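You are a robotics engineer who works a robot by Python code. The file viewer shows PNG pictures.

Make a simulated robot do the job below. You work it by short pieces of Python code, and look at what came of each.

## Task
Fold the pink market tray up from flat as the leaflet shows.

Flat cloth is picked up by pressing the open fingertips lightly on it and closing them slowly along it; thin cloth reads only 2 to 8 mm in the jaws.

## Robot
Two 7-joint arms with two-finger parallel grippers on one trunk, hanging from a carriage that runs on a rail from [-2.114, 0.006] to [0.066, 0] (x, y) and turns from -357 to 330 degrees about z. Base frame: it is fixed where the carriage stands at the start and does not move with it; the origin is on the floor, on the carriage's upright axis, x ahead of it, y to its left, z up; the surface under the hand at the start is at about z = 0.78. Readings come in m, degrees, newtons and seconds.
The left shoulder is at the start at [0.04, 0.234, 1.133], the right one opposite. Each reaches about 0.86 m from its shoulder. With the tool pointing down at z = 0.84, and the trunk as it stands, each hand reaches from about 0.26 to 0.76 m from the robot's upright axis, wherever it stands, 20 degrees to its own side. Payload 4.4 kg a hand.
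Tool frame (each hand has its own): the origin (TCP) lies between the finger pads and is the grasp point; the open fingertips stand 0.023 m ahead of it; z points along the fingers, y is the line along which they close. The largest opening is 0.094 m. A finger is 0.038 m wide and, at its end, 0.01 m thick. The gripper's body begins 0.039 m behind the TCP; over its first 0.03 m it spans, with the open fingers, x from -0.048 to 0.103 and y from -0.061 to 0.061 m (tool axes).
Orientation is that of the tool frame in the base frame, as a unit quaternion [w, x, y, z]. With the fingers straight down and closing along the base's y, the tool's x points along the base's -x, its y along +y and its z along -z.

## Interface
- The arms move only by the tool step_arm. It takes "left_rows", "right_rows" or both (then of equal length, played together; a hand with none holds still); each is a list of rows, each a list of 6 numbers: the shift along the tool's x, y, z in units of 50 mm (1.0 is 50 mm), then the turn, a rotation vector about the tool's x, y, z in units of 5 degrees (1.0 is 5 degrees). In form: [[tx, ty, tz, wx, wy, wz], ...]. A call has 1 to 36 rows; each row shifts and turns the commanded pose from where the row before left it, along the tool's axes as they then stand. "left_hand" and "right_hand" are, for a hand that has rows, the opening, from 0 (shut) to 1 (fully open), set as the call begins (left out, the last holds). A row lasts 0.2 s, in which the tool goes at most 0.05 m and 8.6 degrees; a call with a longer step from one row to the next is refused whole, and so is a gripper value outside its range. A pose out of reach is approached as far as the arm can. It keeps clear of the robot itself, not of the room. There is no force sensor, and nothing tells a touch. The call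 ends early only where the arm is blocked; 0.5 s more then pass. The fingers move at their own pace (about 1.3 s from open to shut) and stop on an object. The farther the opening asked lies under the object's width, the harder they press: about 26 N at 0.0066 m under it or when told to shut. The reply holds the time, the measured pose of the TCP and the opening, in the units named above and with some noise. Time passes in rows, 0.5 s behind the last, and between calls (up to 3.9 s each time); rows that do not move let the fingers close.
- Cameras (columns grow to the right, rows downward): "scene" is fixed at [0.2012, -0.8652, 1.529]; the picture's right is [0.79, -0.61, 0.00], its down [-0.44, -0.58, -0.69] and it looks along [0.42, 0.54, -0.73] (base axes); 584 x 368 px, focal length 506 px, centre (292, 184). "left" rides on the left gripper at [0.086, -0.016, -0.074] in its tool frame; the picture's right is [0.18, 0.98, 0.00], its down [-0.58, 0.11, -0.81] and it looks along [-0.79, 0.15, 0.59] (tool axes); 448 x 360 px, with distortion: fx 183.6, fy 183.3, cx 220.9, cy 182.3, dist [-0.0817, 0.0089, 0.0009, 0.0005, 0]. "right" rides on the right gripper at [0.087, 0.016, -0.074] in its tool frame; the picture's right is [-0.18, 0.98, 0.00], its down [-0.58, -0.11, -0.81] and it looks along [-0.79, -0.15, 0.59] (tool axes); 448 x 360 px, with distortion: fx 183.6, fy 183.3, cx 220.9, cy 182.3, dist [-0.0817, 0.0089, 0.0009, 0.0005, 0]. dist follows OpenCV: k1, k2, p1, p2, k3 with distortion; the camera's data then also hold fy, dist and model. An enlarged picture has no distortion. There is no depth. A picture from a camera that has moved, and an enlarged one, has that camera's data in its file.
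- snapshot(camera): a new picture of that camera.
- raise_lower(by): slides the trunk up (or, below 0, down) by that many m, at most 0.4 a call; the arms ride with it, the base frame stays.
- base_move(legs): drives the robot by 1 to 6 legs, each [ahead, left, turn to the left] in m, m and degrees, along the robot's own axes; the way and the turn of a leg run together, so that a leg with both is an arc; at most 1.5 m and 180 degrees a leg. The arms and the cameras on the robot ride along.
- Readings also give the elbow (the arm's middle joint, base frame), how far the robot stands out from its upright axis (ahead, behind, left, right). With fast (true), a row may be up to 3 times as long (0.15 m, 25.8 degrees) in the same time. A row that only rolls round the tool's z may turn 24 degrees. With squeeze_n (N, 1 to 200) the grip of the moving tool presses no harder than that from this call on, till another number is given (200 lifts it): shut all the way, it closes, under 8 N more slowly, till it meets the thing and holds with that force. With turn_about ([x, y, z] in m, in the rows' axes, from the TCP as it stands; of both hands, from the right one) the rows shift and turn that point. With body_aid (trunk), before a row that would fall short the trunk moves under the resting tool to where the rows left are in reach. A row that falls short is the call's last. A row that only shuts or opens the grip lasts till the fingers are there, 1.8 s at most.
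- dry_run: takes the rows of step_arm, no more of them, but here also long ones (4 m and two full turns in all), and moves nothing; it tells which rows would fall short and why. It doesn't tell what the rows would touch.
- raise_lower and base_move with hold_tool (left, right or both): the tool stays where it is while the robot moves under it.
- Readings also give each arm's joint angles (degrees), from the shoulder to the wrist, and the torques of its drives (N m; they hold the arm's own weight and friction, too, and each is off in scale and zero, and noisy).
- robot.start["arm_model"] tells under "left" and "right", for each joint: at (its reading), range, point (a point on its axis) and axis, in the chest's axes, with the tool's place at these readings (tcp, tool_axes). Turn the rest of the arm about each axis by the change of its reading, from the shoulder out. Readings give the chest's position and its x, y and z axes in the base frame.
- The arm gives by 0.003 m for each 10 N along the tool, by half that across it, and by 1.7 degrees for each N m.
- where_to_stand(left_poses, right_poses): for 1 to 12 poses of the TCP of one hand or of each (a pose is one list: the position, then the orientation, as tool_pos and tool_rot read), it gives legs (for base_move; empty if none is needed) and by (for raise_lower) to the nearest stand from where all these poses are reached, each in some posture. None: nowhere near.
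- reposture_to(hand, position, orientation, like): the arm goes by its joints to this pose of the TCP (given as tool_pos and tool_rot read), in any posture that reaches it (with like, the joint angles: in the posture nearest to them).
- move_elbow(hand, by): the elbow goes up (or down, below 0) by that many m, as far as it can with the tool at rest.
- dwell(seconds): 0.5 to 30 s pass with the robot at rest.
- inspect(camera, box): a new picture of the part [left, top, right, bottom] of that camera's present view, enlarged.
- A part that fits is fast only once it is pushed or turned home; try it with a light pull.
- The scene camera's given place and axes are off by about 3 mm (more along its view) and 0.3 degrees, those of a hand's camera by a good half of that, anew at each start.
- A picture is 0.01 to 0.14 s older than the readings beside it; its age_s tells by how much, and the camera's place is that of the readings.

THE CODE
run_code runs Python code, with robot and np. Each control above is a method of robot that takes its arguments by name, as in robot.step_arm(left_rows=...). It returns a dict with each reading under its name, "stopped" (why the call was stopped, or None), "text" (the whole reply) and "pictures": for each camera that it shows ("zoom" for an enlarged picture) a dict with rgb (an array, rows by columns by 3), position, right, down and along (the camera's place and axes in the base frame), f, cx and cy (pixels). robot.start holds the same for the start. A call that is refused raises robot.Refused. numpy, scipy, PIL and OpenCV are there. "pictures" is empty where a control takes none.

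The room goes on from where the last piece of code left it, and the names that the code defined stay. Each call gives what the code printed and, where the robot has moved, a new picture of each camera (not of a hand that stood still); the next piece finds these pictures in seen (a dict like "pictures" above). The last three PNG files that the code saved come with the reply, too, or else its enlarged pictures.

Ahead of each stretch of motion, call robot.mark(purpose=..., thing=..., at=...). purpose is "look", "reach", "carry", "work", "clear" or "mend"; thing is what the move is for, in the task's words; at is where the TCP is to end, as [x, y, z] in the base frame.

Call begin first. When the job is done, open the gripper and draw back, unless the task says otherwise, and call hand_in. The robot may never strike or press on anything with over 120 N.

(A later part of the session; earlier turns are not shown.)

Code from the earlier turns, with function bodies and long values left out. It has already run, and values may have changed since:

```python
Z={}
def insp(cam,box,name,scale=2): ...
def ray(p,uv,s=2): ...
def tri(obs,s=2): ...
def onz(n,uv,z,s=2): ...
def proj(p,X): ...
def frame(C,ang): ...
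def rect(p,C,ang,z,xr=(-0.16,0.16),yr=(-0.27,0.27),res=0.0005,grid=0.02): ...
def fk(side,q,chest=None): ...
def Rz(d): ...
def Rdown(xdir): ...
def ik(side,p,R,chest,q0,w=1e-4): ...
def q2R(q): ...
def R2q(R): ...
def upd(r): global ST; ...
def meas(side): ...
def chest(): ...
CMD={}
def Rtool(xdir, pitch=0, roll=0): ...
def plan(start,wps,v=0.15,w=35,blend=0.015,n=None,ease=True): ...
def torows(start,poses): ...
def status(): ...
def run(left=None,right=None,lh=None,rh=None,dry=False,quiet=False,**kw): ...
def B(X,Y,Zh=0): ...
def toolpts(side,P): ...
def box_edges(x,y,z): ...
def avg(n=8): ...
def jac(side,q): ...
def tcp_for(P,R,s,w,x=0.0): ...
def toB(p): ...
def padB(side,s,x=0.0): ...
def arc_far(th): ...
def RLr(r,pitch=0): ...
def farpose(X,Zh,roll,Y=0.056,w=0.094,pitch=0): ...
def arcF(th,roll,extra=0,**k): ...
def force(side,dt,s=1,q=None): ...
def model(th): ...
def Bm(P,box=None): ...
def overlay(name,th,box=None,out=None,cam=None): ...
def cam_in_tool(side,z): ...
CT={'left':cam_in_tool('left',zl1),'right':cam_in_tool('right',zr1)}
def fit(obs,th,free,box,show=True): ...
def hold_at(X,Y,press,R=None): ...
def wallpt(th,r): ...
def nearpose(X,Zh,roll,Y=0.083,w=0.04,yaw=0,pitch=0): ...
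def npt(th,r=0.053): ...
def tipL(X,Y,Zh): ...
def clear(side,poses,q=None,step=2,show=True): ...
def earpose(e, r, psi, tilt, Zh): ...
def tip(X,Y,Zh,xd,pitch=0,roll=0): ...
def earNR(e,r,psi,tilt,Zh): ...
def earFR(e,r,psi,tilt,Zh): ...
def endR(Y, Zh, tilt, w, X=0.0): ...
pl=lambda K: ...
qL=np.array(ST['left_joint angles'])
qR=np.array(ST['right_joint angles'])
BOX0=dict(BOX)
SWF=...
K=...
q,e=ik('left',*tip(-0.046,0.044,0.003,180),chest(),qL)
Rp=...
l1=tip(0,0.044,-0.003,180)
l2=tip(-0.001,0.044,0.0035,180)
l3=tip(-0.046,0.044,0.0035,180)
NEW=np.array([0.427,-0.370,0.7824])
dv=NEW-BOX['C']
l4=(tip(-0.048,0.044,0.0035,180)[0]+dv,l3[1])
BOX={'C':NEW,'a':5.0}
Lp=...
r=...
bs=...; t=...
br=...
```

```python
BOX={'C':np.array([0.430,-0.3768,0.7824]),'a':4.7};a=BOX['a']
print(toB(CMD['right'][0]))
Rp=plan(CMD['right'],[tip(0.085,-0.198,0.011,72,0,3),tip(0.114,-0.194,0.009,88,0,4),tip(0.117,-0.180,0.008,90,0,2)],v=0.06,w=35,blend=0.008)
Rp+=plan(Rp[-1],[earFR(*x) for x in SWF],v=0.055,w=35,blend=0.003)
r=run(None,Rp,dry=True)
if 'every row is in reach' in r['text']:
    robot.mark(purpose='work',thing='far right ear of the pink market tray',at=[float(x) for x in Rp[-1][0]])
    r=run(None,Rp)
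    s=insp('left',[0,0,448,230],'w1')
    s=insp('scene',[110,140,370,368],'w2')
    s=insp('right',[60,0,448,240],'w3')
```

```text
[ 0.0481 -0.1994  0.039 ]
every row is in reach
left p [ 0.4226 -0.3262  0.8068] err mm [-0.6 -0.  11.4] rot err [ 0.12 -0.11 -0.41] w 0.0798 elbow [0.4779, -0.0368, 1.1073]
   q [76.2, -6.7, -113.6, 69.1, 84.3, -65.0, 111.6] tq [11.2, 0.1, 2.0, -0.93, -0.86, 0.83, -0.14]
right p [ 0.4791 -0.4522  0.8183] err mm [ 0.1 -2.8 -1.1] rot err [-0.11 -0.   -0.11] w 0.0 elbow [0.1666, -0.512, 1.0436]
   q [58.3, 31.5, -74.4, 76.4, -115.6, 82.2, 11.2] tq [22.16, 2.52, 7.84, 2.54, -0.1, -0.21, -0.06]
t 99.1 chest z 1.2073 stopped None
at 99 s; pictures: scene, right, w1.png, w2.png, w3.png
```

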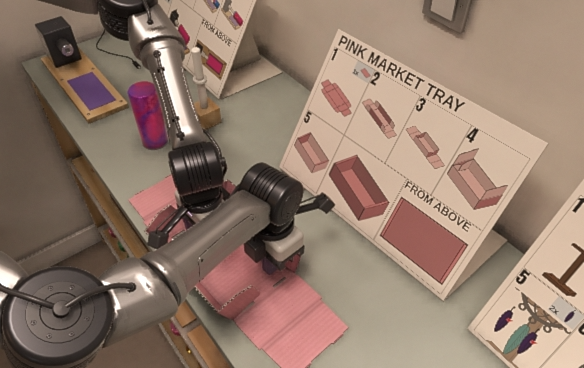

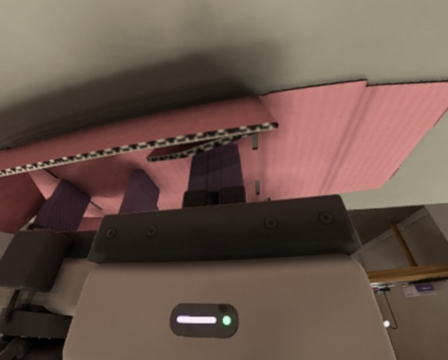

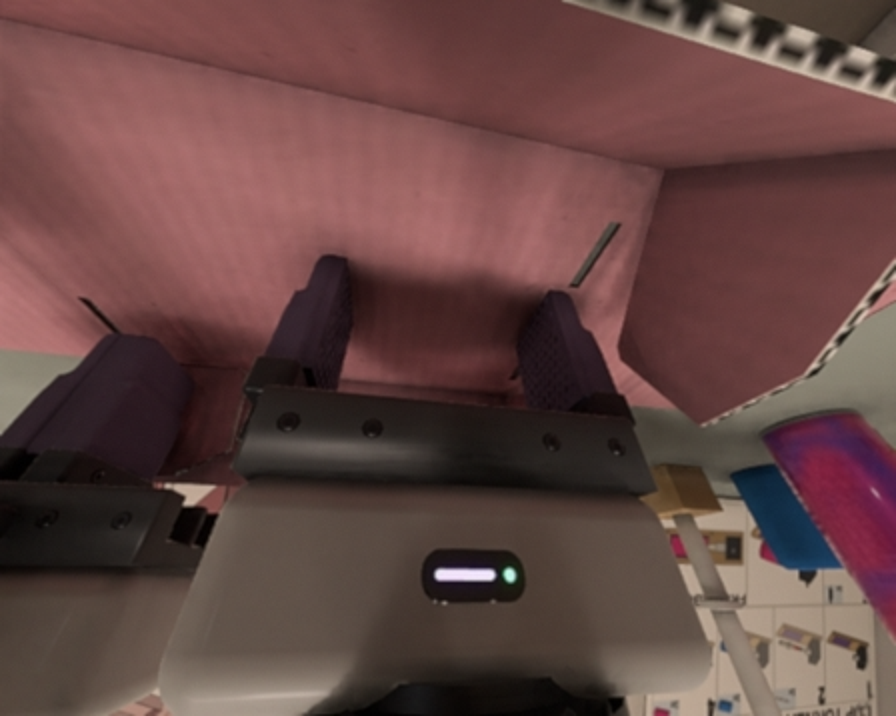

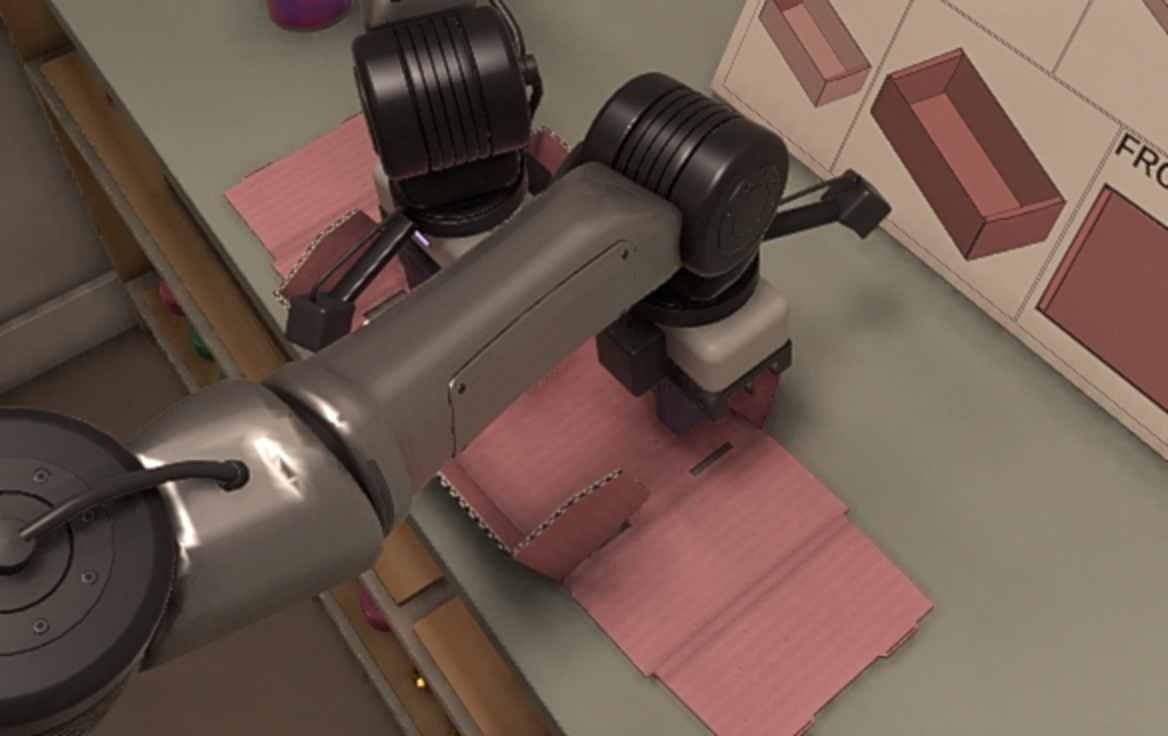

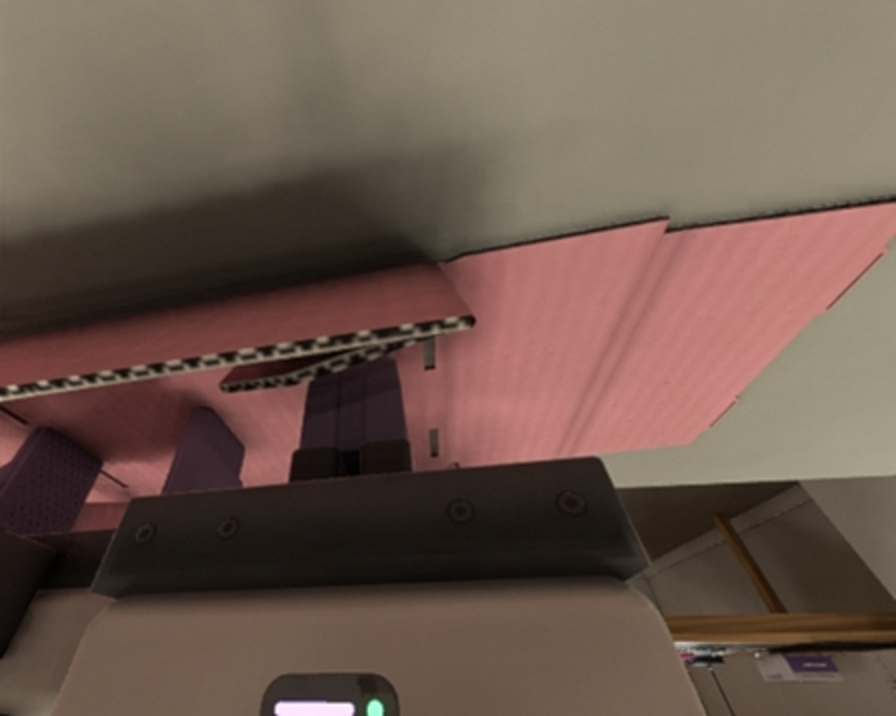

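```python
W_END=0.066
R1=plan(CMD['right'],[tip(0.028,-0.094,0.014,0),tip(0.024,-0.125,0.014,0),tip(0.018,-0.160,0.014,0)],v=0.08,blend=0.008)
R1=R1[:-1]+[R1[-1]]
robot.mark(purpose='reach',thing='right end wall of the pink market tray',at=[float(x) for x in endR(-0.249,0.006,4,W_END)[0]])
r=run(None,R1,quiet=True)
R2=plan(CMD['right'],[endR(-0.235,0.012,3,W_END,0.003),endR(-0.249,0.005,4,W_END)],v=0.05,blend=0.008)
r=run(None,R2,rh=W_END/0.094)
print(padB('right',1)*1000)
s=insp('right',[60,0,448,240],'w3')
s=insp('scene',[110,140,370,368],'w2')
rect(Z['w3'],BOX['C'],np.radians(BOX['a']),0.783,xr=(-0.09,0.09),yr=(-0.28,-0.07),res=0.00025,grid=0.01).save('r3.png')
```

```text
left p [ 0.4227 -0.3263  0.8068] err mm [-0.5 -0.1 11.4] rot err [ 0.12 -0.11 -0.41] w 0.0798 elbow [0.4779, -0.0368, 1.1073]
   q [76.2, -6.7, -113.6, 69.1, 84.3, -65.0, 111.6] tq [11.13, 0.13, 1.78, -1.4, -0.83, 0.77, -0.14]
right p [ 0.4474 -0.5948  0.8134] err mm [-0.4 -1.   0.8] rot err [-0.12  0.4   0.13] w 0.0653 elbow [0.1385, -0.5328, 1.0555]
   q [59.6, 36.6, -70.7, 57.5, -106.7, 78.7, -13.7] tq [21.77, 5.98, 6.29, 1.67, -0.06, -0.15, -0.05]
t 103.4 chest z 1.2073 stopped None
[  -0.6309 -249.6961    5.8247]
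at 103 s; pictures: scene, right, w3.png, w2.png, r3.png
```

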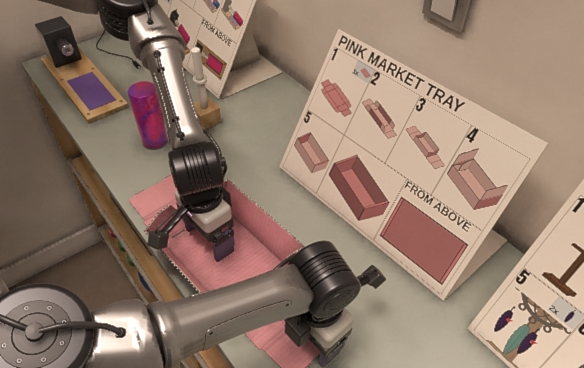

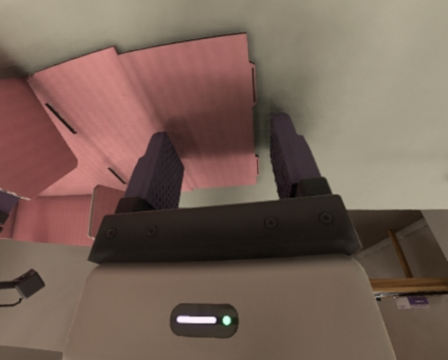

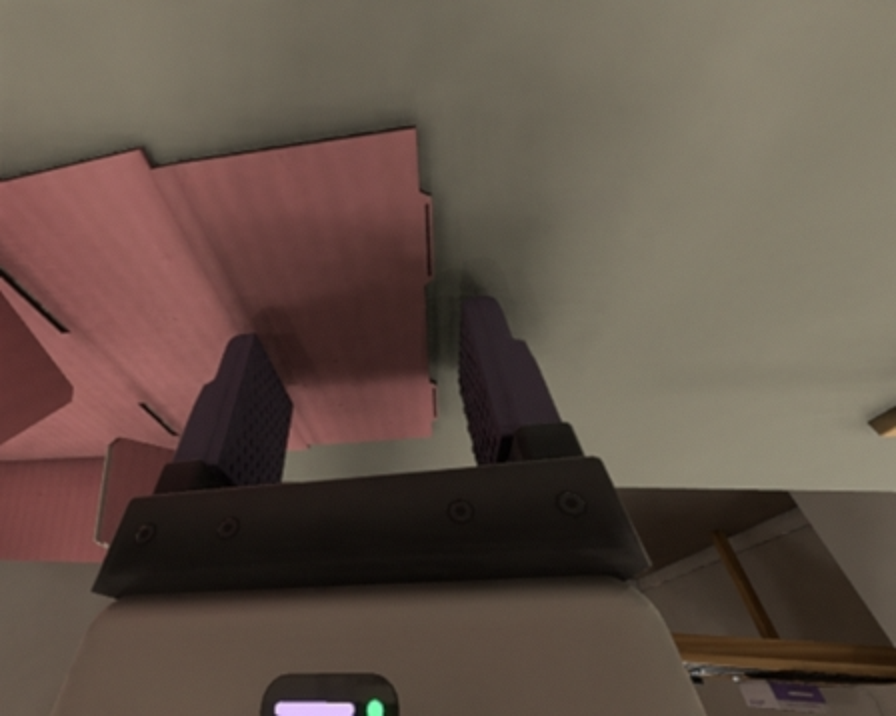

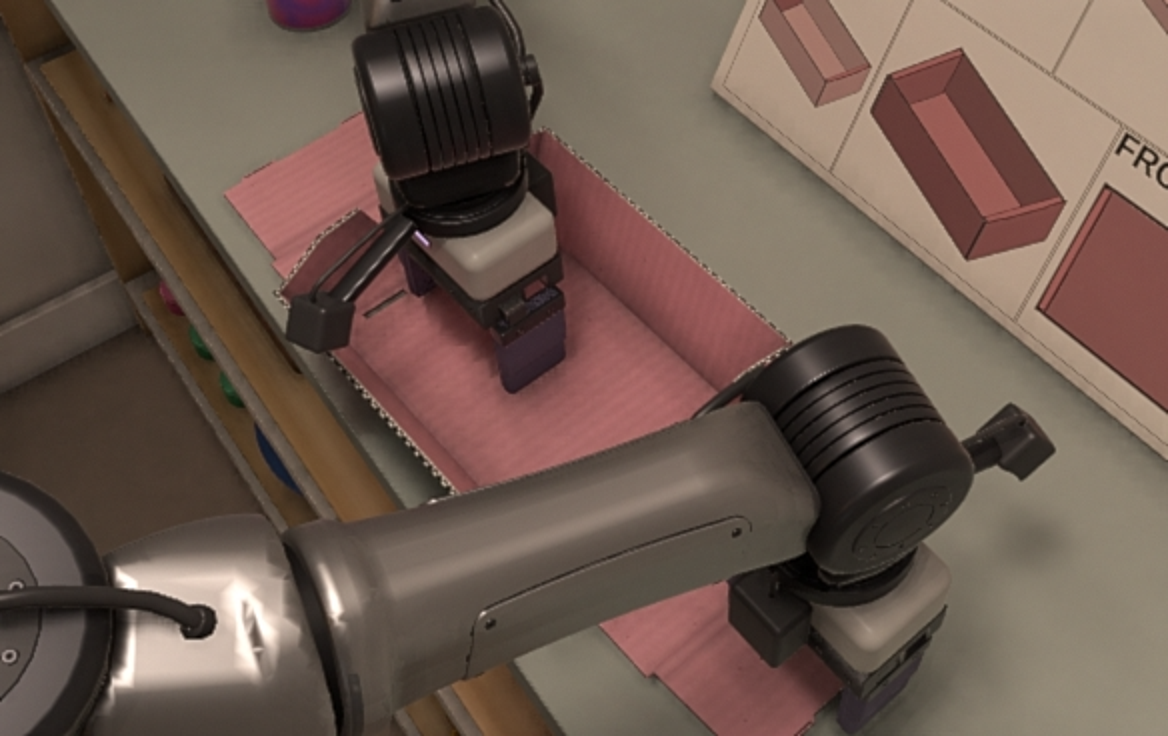

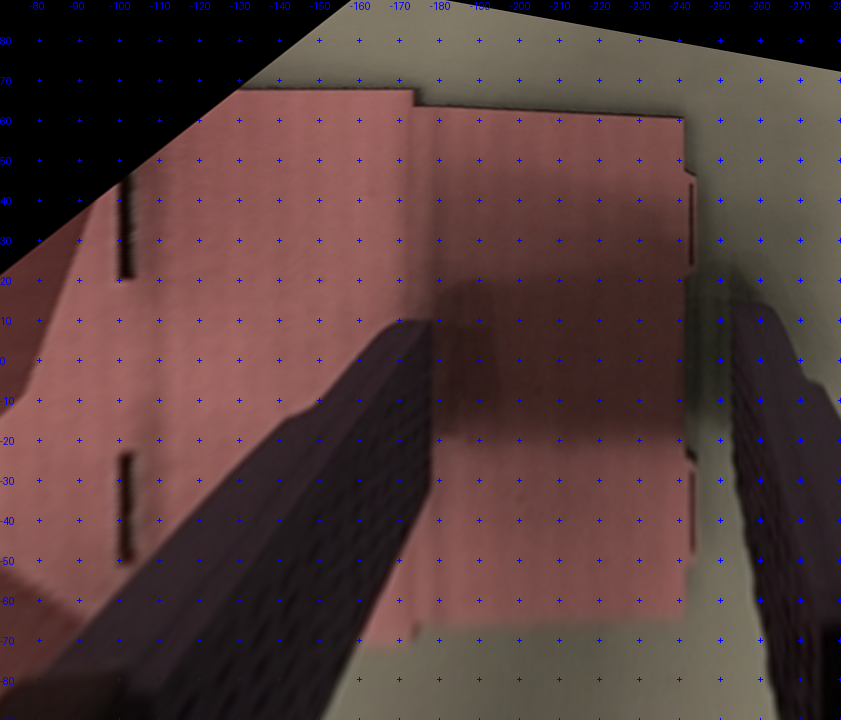

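```python
X0=-0.0005
Rp=plan(CMD['right'],[endR(-0.2465,-0.001,4,W_END,X0),endR(-0.245,-0.0042,4,W_END,X0)],n=3,ease=False,blend=0)
Rp+=plan(Rp[-1],[endR(-0.2345,-0.0042,4,W_END,X0)],n=3,ease=False)
r=run(None,Rp)
print(padB('right',1)*1000)
s=insp('right',[200,20,330,200],'w3')
s=insp('right',[0,0,330,240],'w1')
```

```text
left p [ 0.4227 -0.3263  0.8068] err mm [-0.5 -0.1 11.4] rot err [ 0.12 -0.11 -0.41] w 0.0798 elbow [0.4815, -0.0378, 1.105]
   q [76.2, -6.6, -113.6, 69.2, 84.3, -65.0, 111.7] tq [11.81, -0.06, 2.42, -1.53, -1.12, 1.31, -0.04]
right p [ 0.4456 -0.5836  0.806 ] err mm [-0.6 -4.3  2.6] rot err [-0.33 -0.06 -0.12] w 0.0665 elbow [0.1357, -0.5317, 1.0514]
   q [58.4, 37.0, -71.0, 60.3, -107.5, 77.7, -11.2] tq [19.69, 2.46, 5.96, 3.62, 1.22, 0.16, -0.03]
t 104.8 chest z 1.2087 stopped None
[  -1.447  -239.0933   -1.4801]
at 105 s; pictures: scene, right, w3.png, w1.png
```

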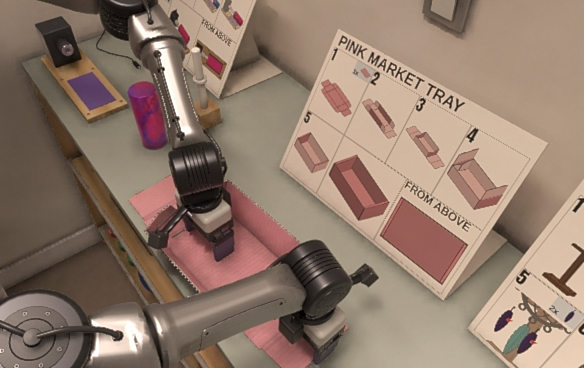

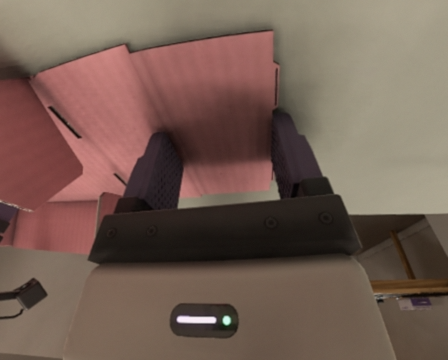

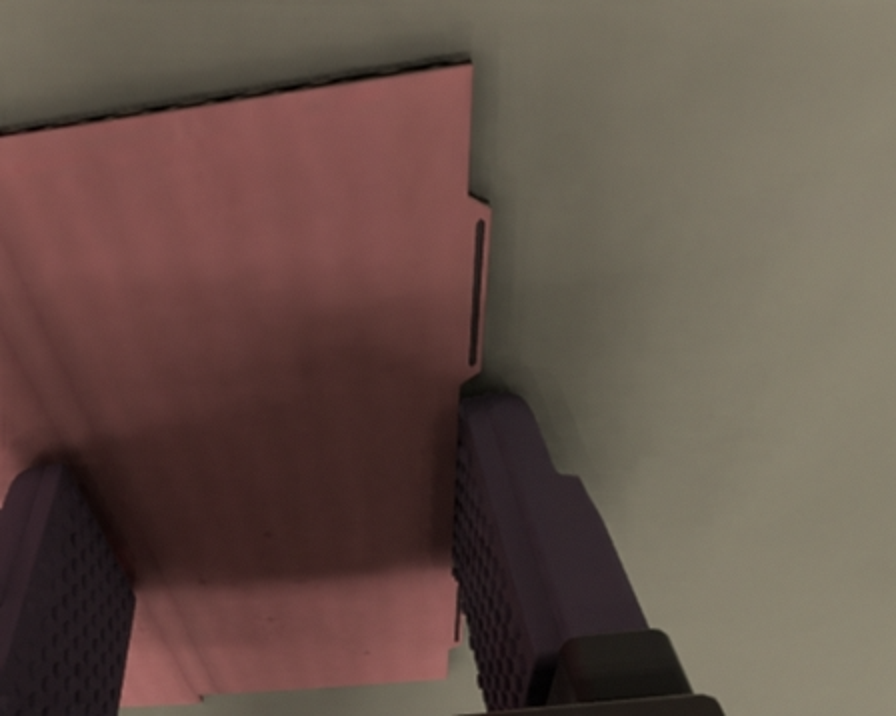

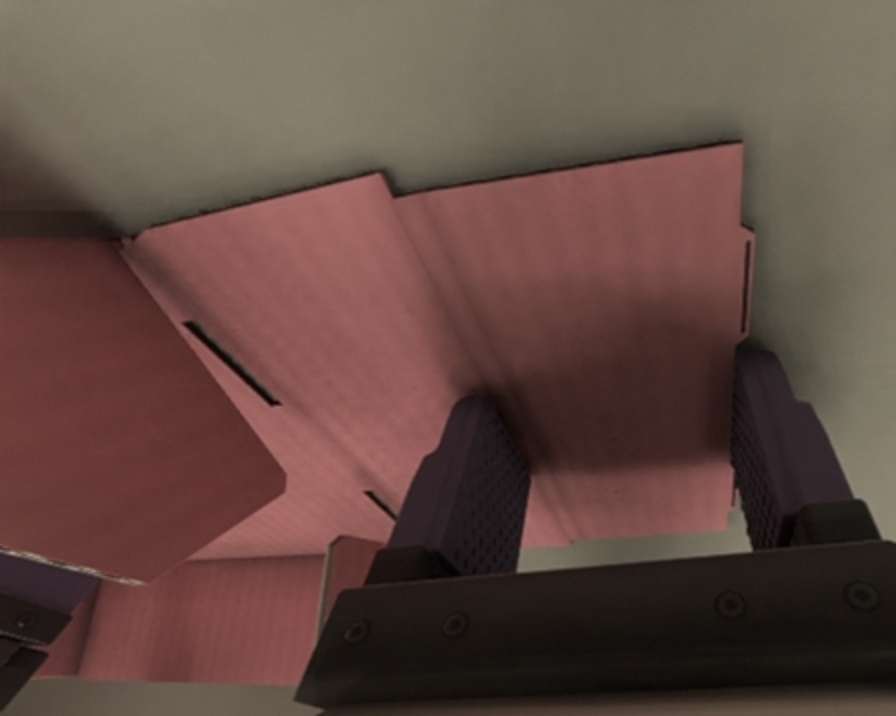

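```python
def arcE(b,tilt,extra,dz=0):
    t=np.radians(b);return endR(-0.2345+0.132*(1-np.cos(t))+extra,-0.0042+0.132*np.sin(t)+dz,tilt,W_END,X0)
Rp=[arcE(1.8,6,0.0005),arcE(4,9,0.001),arcE(7,12.5,0.0015),arcE(10.5,15.5,0.002),arcE(14,18,0.0025)]
robot.mark(purpose='work',thing='right end wall of the pink market tray',at=[float(x) for x in Rp[-1][0]])
r=run(None,Rp)
print(padB('right',1)*1000)
s=insp('right',[200,20,330,200],'w3')
s=insp('right',[0,0,330,240],'w1')
```

```text
left p [ 0.4227 -0.3263  0.8068] err mm [-0.5 -0.1 11.4] rot err [ 0.12 -0.11 -0.41] w 0.0798 elbow [0.478, -0.0347, 1.108]
   q [76.2, -6.7, -113.6, 69.0, 84.3, -65.0, 111.6] tq [10.97, 0.89, 1.56, -0.97, -0.91, 0.79, -0.09]
right p [ 0.4444 -0.5794  0.8432] err mm [-1.8  0.6  1. ] rot err [ 0.07  0.08 -0.05] w 0.0657 elbow [0.1437, -0.5346, 1.0616]
   q [60.3, 36.5, -66.1, 54.6, -95.0, 86.3, -18.9] tq [22.51, 5.91, 6.47, 1.81, 0.32, 0.06, -0.08]
t 106.2 chest z 1.2092 stopped None
[  -2.3093 -227.1891   28.7411]
at 106 s; pictures: scene, right, w3.png, w1.png
```

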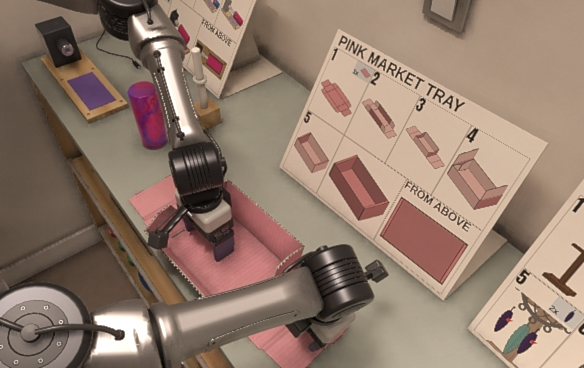

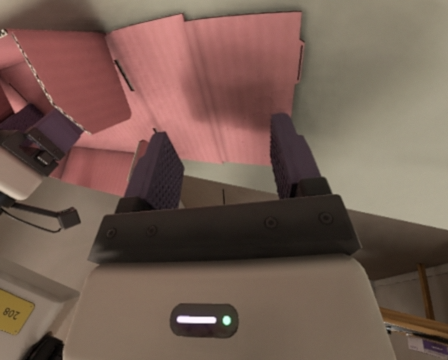

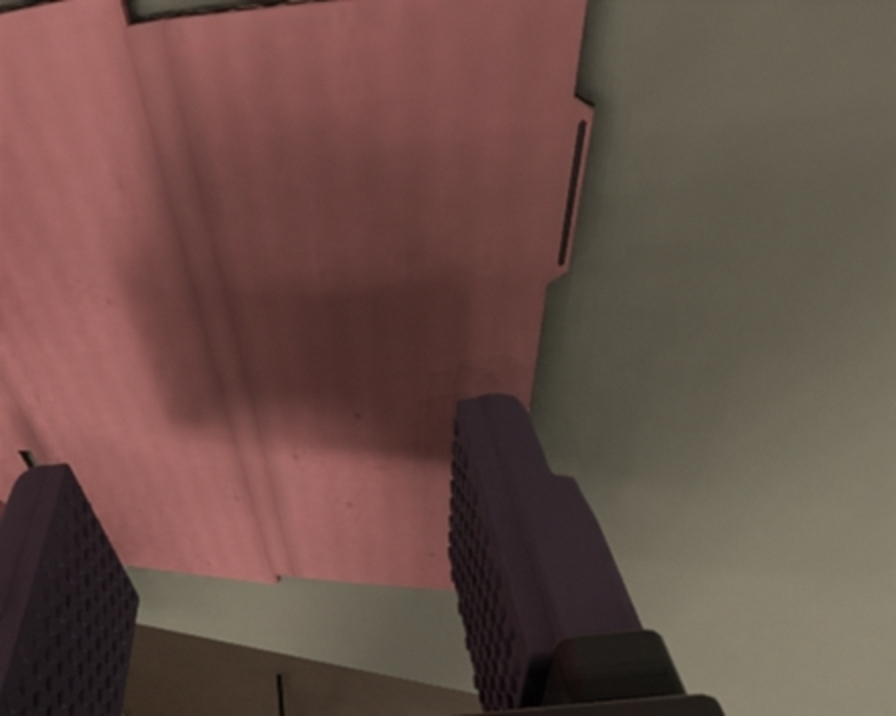

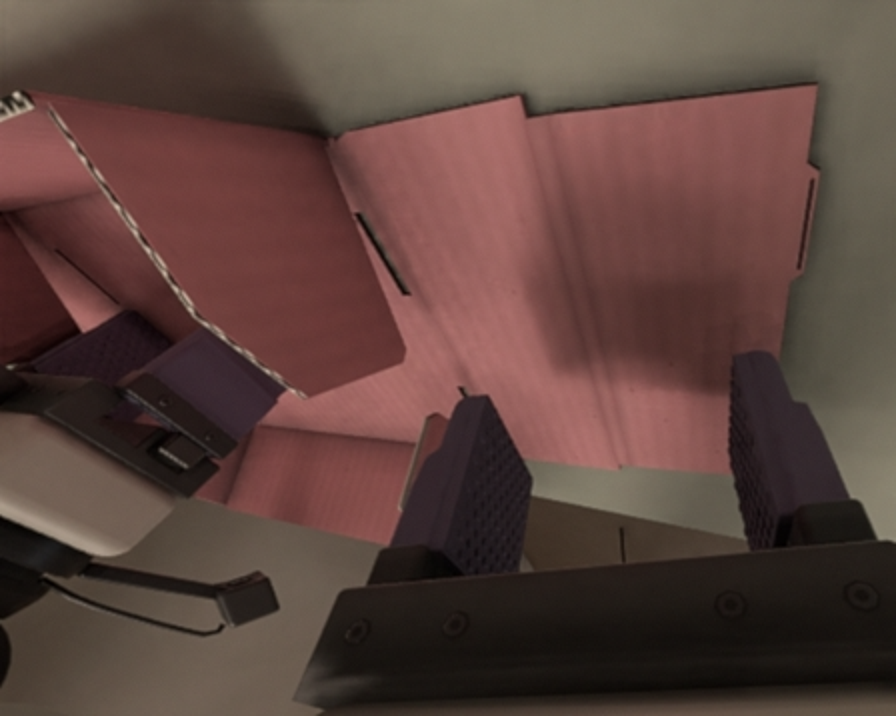

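```python
s=insp('scene',[240,290,360,368],'w2')
th0={'F':70,'FR':82,'N':67,'NL':80,'FL':80,'NR':84,'ER':1,'IR':1}
t3,br2=fit([('w1','IR',1,(817,85)),('w1','ER',1,(521,97)),('w1','slotFR',2,(361,212)),('w1','slotFR',3,(410,294)),('w1','slotNR',3,(464,387)),('w1','ER',2,(620,468)),('w1','tabR1',2,(820,171)),('w1','tabR1',1,(802,273)),('w1','FR',3,(303,396)),('w1','FR',4,(405,350))],th0,['x','y','a','ER','IR','F','FR'],br)
overlay('w1',t3,br2)
overlay('w2',{**t3,'ER':0,'IR':0},bs)
```

```text
{'F': np.float64(67.0), 'FR': np.float64(79.3), 'N': 67, 'NL': 80, 'FL': 80, 'NR': 84, 'ER': np.float64(-0.3), 'IR': np.float64(-1.3)} {'C': array([ 0.4294, -0.3764,  0.7833]), 'a': np.float64(4.194112006925394)} res [ 1.8 -1.2 -1.  -2.9  1.5 -0.6 -0.8 -0.7 -2.2 -1.5 -2.8  0.1 -1.2  2.8 -0.1 -1.7  2.6 -3.6 -0.8 12.4]
at 106 s; pictures: w2.png, w1o.png, w2o.png
```

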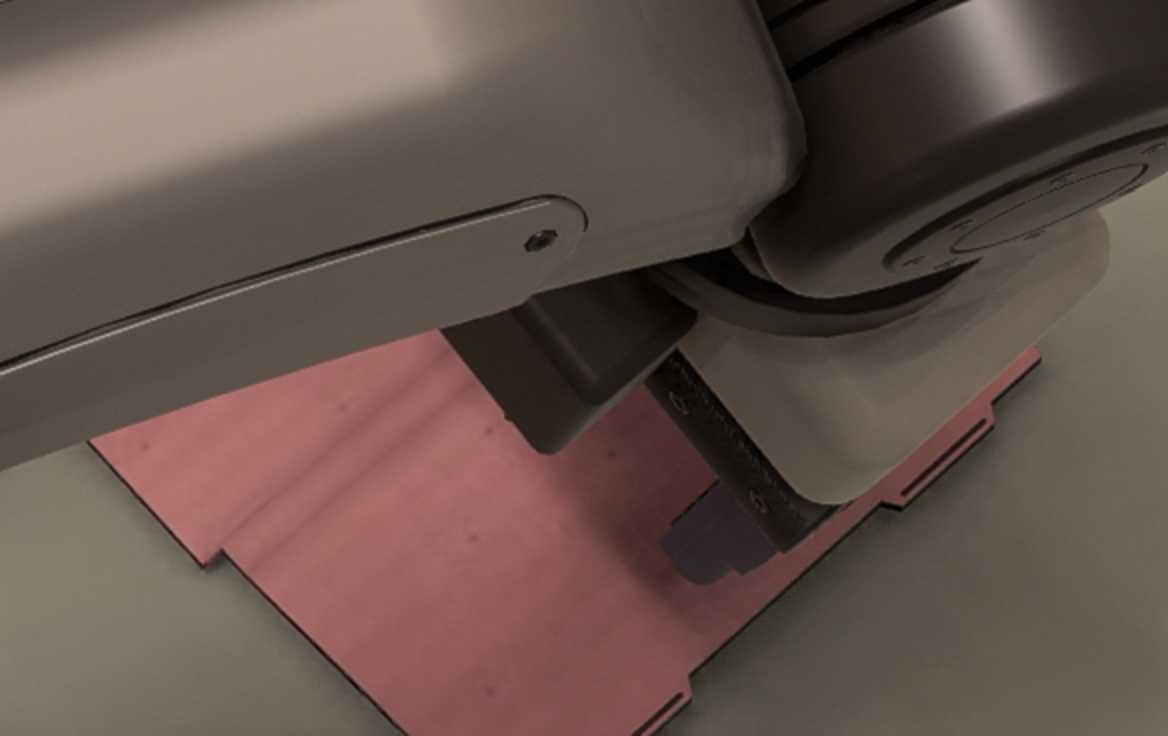

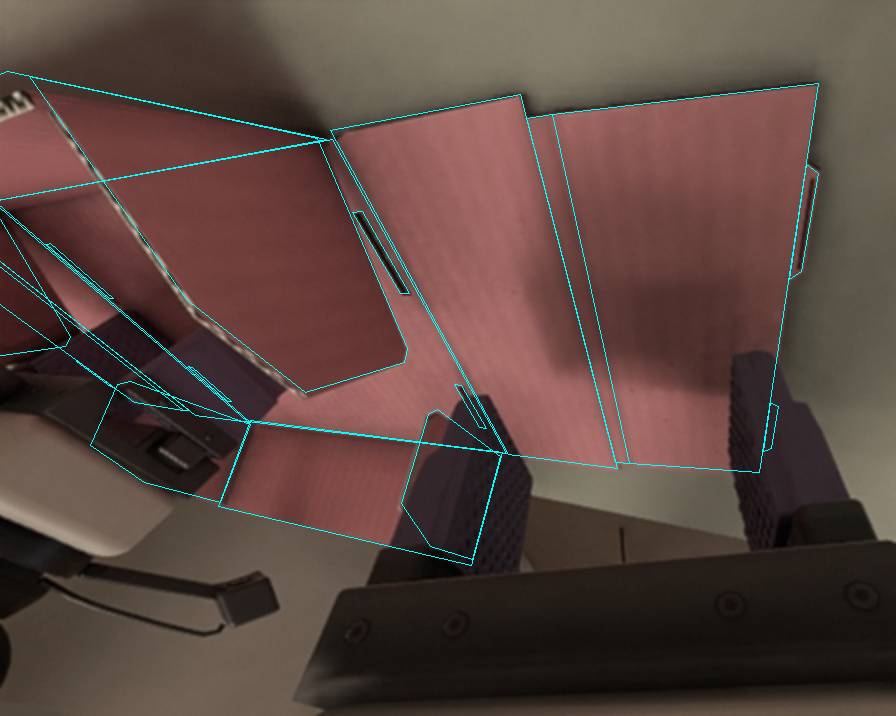

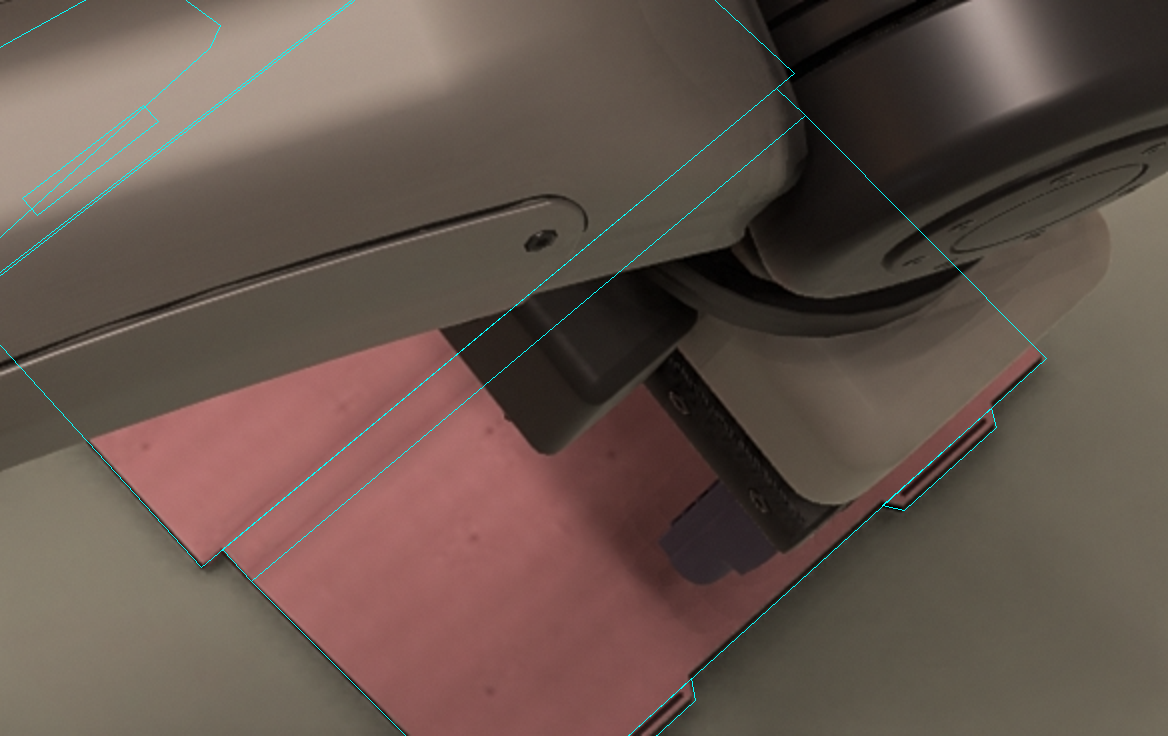

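```python
W2=0.094
Rp=plan(CMD['right'],[endR(-0.243,0.012,6,W2,X0),endR(-0.2455,0.002,1.8,W2,X0),endR(-0.2445,-0.0034,1.8,W2,X0)],v=0.04,w=20,blend=0.003)
Rp+=plan(Rp[-1],[endR(-0.2355,-0.0034,1.8,W2,X0)],n=3,ease=False)
robot.mark(purpose='mend',thing='right end wall of the pink market tray',at=[float(x) for x in Rp[-1][0]])
r=run(None,Rp,rh=1.0)
print(padB('right',1)*1000,padB('right',-1)*1000)
s=insp('right',[265,85,335,175],'w3')
```

```text
left p [ 0.4228 -0.3264  0.8068] err mm [-0.4 -0.2 11.4] rot err [ 0.12 -0.11 -0.41] w 0.0798 elbow [0.4786, -0.0357, 1.1104]
   q [76.2, -6.6, -113.6, 69.2, 84.3, -65.0, 111.7] tq [11.9, 0.35, 2.15, -1.57, -1.13, 1.13, -0.06]
right p [ 0.4468 -0.5692  0.8047] err mm [ 1.8 -3.7  1.2] rot err [-0.42  0.03 -0.11] w 0.0938 elbow [0.1316, -0.5347, 1.0495]
   q [58.1, 37.7, -72.3, 64.6, -110.0, 77.4, -6.6] tq [18.59, 2.96, 5.67, 2.84, 0.62, 0.1, 0.06]
t 108.5 chest z 1.2092 stopped None
[   0.8617 -239.4625   -1.8218] [   1.0498 -145.6898    0.4352]
at 109 s; pictures: scene, right, w3.png
```

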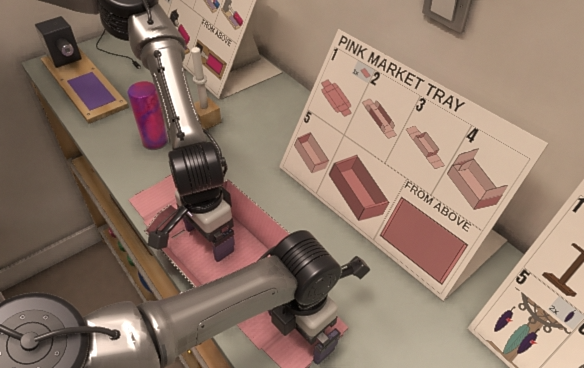

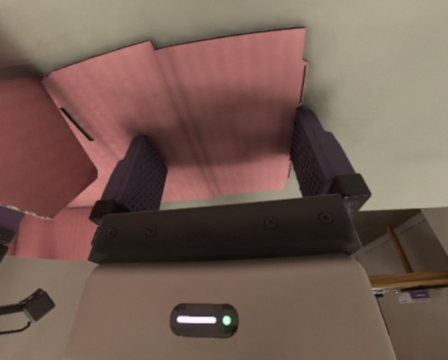

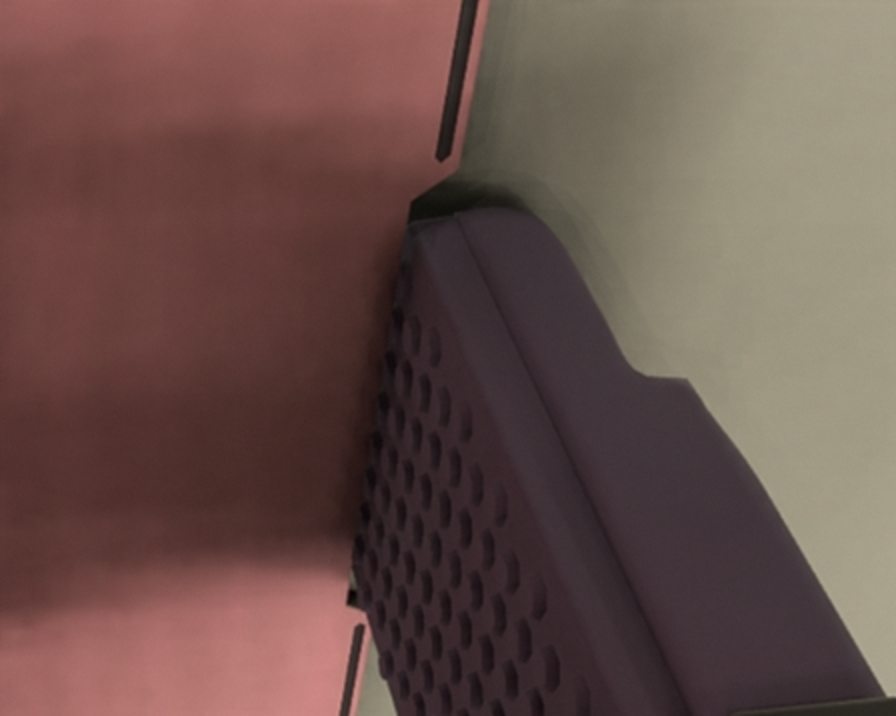

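```python
Rp=[endR(-0.2345,0.0,2.5,W2,X0),endR(-0.2335,0.006,4,W2,X0)]
robot.mark(purpose='work',thing='right end wall of the pink market tray',at=[float(x) for x in Rp[-1][0]])
r=run(None,Rp)
print(padB('right',1)*1000,padB('right',-1)*1000)
s=insp('right',[265,85,335,175],'w3')
s=insp('right',[0,0,330,240],'w1')
```

```text
left p [ 0.4228 -0.3264  0.8068] err mm [-0.4 -0.2 11.4] rot err [ 0.12 -0.11 -0.41] w 0.0798 elbow [0.4786, -0.0357, 1.1104]
   q [76.2, -6.6, -113.7, 69.3, 84.3, -65.0, 111.7] tq [12.03, -0.96, 2.45, -2.18, -1.13, 1.26, -0.17]
right p [ 0.4446 -0.5698  0.8166] err mm [-0.3 -5.4  2. ] rot err [-0.9  -0.09  0.11] w 0.0938 elbow [0.1294, -0.5396, 1.0539]
   q [58.6, 38.2, -71.5, 65.1, -108.1, 78.7, -7.5] tq [19.09, 2.36, 5.74, 4.1, 1.49, 0.49, 0.05]
t 109.3 chest z 1.2083 stopped None
[  -1.1653 -239.1367    8.7008] [  -1.3537 -145.4738   13.7663]
at 109 s; pictures: scene, right, w3.png, w1.png
```

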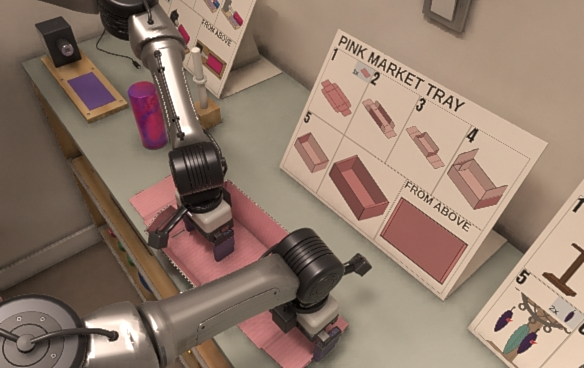

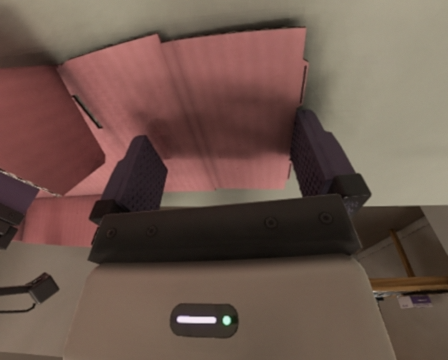

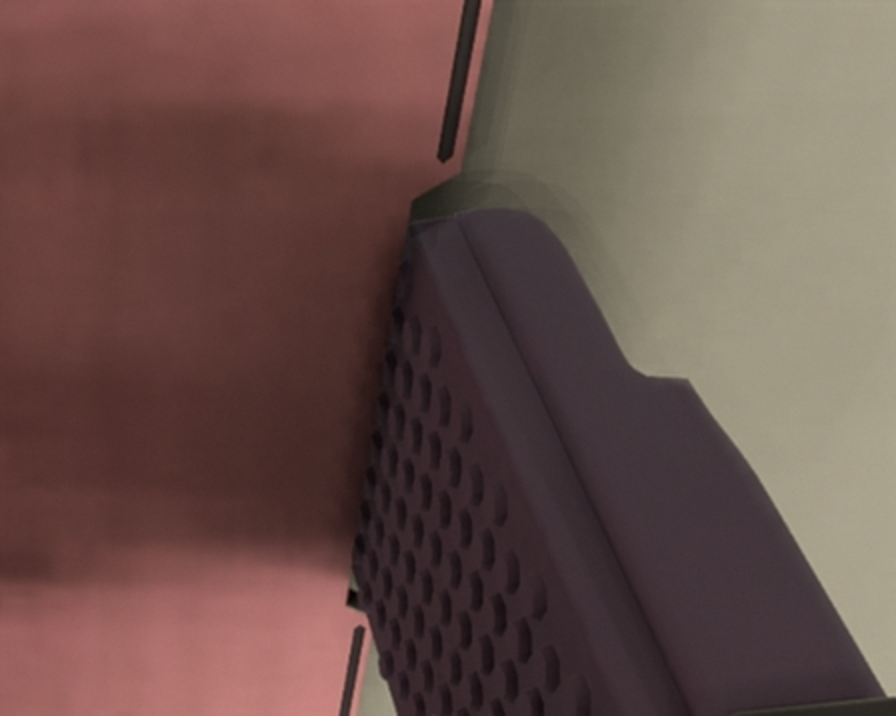

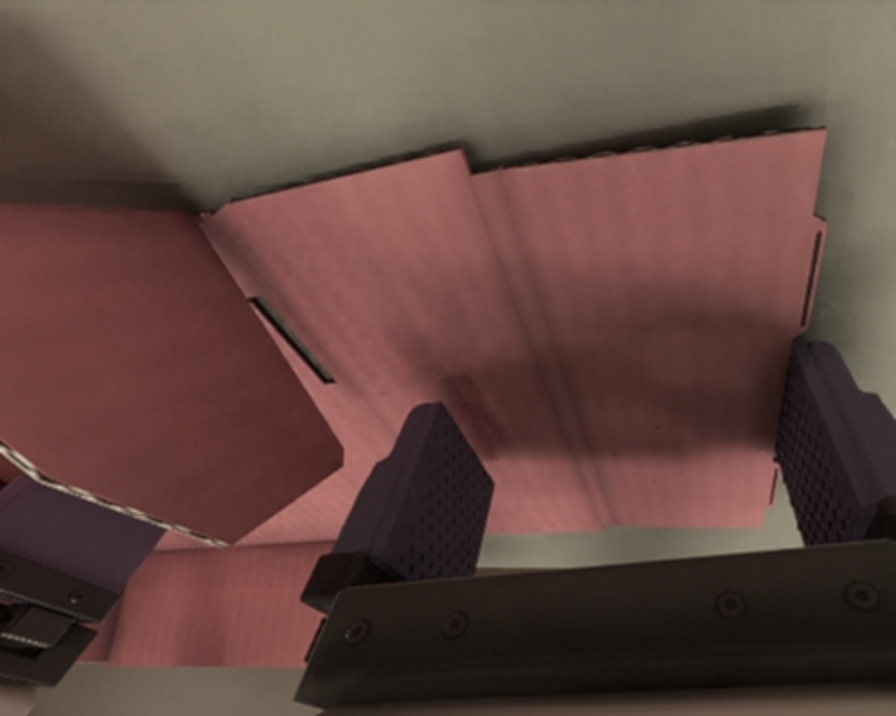

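```python
def chordR(b,c,tilt,w=W2):
    t=np.radians(b);return endR(-0.1085-c*np.cos(t),-0.002+c*np.sin(t),tilt,w,X0)
Rp=[chordR(*x) for x in [(6,0.1248,6.5),(9.5,0.1245,9.5),(14,0.124,12.5),(19,0.1235,15),(25,0.123,16),(31,0.1225,16),(37,0.122,15),(43,0.1215,13),(49,0.121,11),(55,0.120,8.5),(60,0.119,6.5),(63,0.1185,5)]]
robot.mark(purpose='work',thing='right end wall of the pink market tray',at=[float(x) for x in Rp[-1][0]])
r=run(None,Rp)
print(padB('right',1)*1000,padB('right',-1)*1000)
s=insp('right',[60,0,400,240],'w1')
s=insp('scene',[110,140,370,368],'w2')
```

```text
left p [ 0.4228 -0.3264  0.8068] err mm [-0.4 -0.2 11.4] rot err [ 0.12 -0.11 -0.41] w 0.0799 elbow [0.477, -0.0367, 1.1075]
   q [76.2, -6.7, -113.6, 69.0, 84.3, -65.0, 111.6] tq [11.1, 0.34, 1.83, -0.85, -0.79, 0.7, -0.08]
right p [ 0.4385 -0.4952  0.9132] err mm [-0.6 -1.3  0.2] rot err [-0.31  0.25 -0.1 ] w 0.0938 elbow [0.1183, -0.5573, 1.0819]
   q [63.2, 42.5, -69.7, 86.6, -104.7, 89.7, 8.7] tq [20.36, 4.59, 8.46, 1.84, 0.12, -0.24, -0.11]
t 112.2 chest z 1.2091 stopped None
[  -1.4333 -163.5484  104.0223] [ -1.2362 -70.0661 111.7339]
at 112 s; pictures: scene, right, w1.png, w2.png
```

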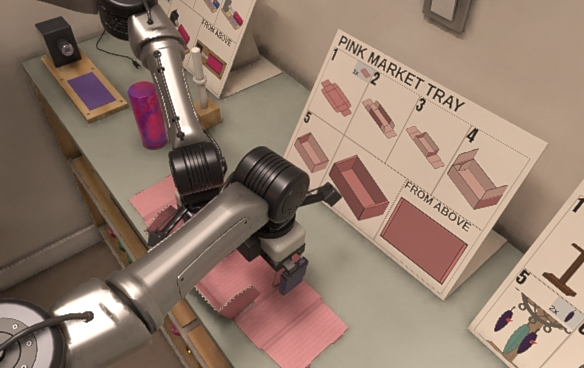

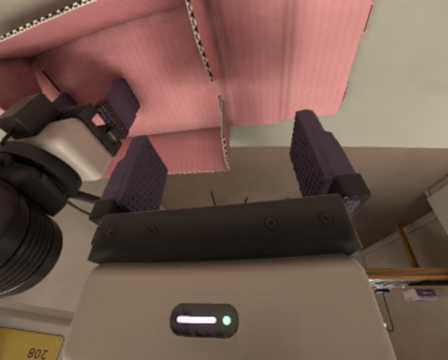

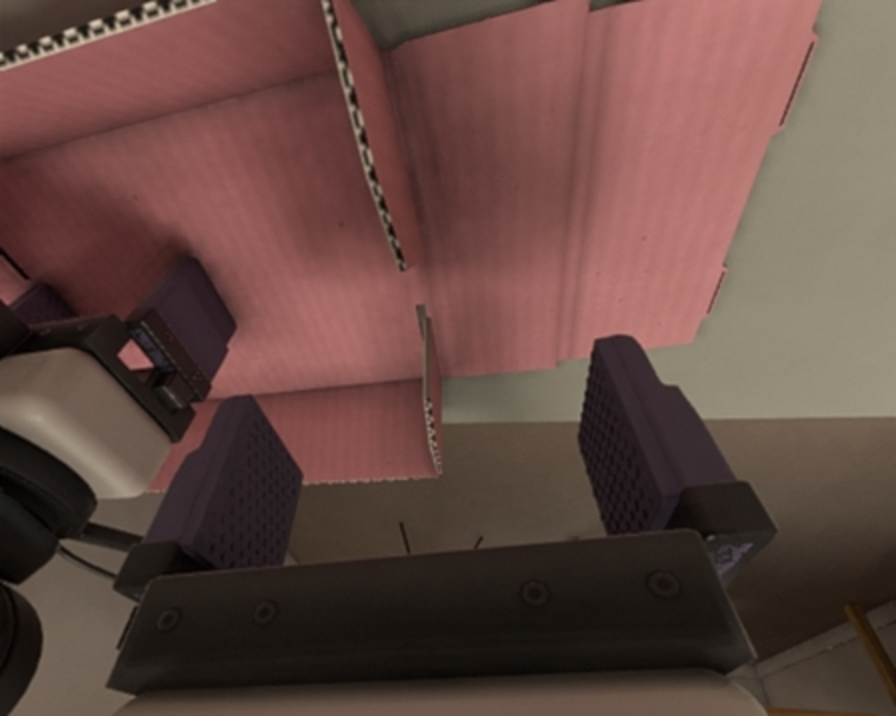

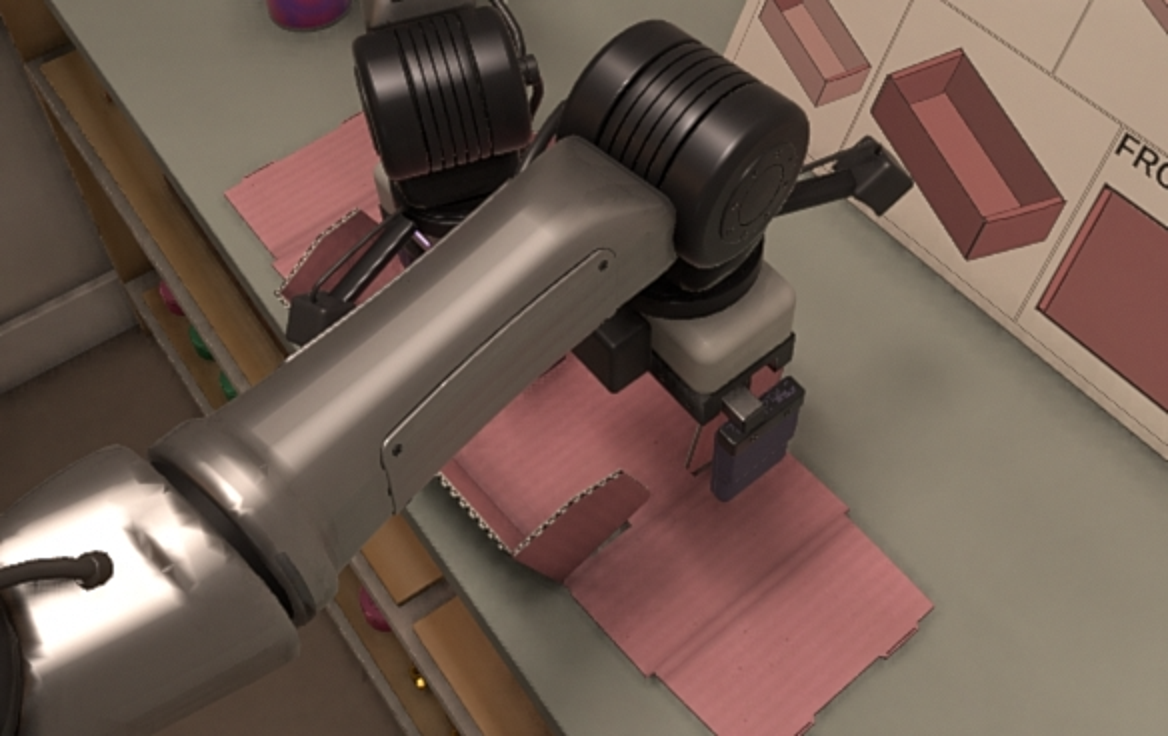

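```python
c=dict(Z['k1']);c.update(CT['left'])
for uv in [(577,165),(520,153),(470,147),(425,155),(388,198),(316,345),(250,360),(180,470),(50,712)]:
    o,d=ray(c,uv);P=o+d*(0.0175-o[0])/d[0];print(uv,'t',round((-P[1]-0.047)*1000,1),'s',round((0.023-P[2])*1000,1))
print(toB(CMD['left'][0]))
OLD=dict(BOX)
l1=tip(0,0.051,-0.003,180);l1=(np.array([*CMD['left'][0][:2],l1[0][2]]),CMD['left'][1]);l2=(l1[0]+[0,0,0.0065],l1[1])
l3=tip(-0.045,0.013,0.0035,179.5)
BOX={'C':np.array([0.368,-0.3768,0.7824]),'a':-0.5};a=BOX['a']
l4=tip(-0.048,0.013,0.0035,180)
Lp=[l1,l2]+plan(l2,[l3,l4],v=0.055,blend=0.005)
Lp+=plan(Lp[-1],[tip(-0.002,0.040,0.005,180)],n=6)+[tip(0,0.040,-0.001,180),tip(0,0.040,-0.006,180),tip(0,0.040,-0.010,180)]
def innerR(Y,Zh,tilt,X=0.0,w=0.066,t=0.009,s=0.001):   # a point on the back of the inner (tool -y) finger
    R=Rtool(a,0,-tilt);return (B(X,Y,Zh)-R@np.array([0,-(w/2+t),0.023-s]),R)
st=innerR(-0.256,0.012,28,-0.064)
Rp=plan(CMD['right'],[innerR(-0.20,0.085,15,-0.01),st],v=0.07,w=15,blend=0.02)
print(len(Lp),len(Rp))
r=run(Lp,Rp+[innerR(-0.25,-0.022,28,-0.064)]*10,dry=True)
clear('left',Lp)
```

```text
(577, 165) t -1.8 s 1.8
(520, 153) t 1.6 s 1.5
(470, 147) t 4.4 s 1.7
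(425, 155) t 6.6 s 3.1
(388, 198) t 7.4 s 7.7
(316, 345) t 7.4 s 21.0
(250, 360) t 10.2 s 22.9
(180, 470) t 10.7 s 31.5
(50, 712) t 10.8 s 47.2
[-0.0027  0.051   0.013 ]
25 22
every row is in reach
{'bottle': (np.float64(0.086), array([ 0.368, -0.337,  0.795]), array([ 0.458, -0.049,  1.083])), 'post': (np.float64(0.129), array([ 0.368, -0.337,  0.795]), array([ 0.458, -0.049,  1.083])), 'blue': (np.float64(0.168), array([ 0.368, -0.337,  0.795]), array([ 0.458, -0.049,  1.083]))} q end [  71.  -10. -110.   70.   78.  -68.  113.]
at 112 s; pictures: scene
```

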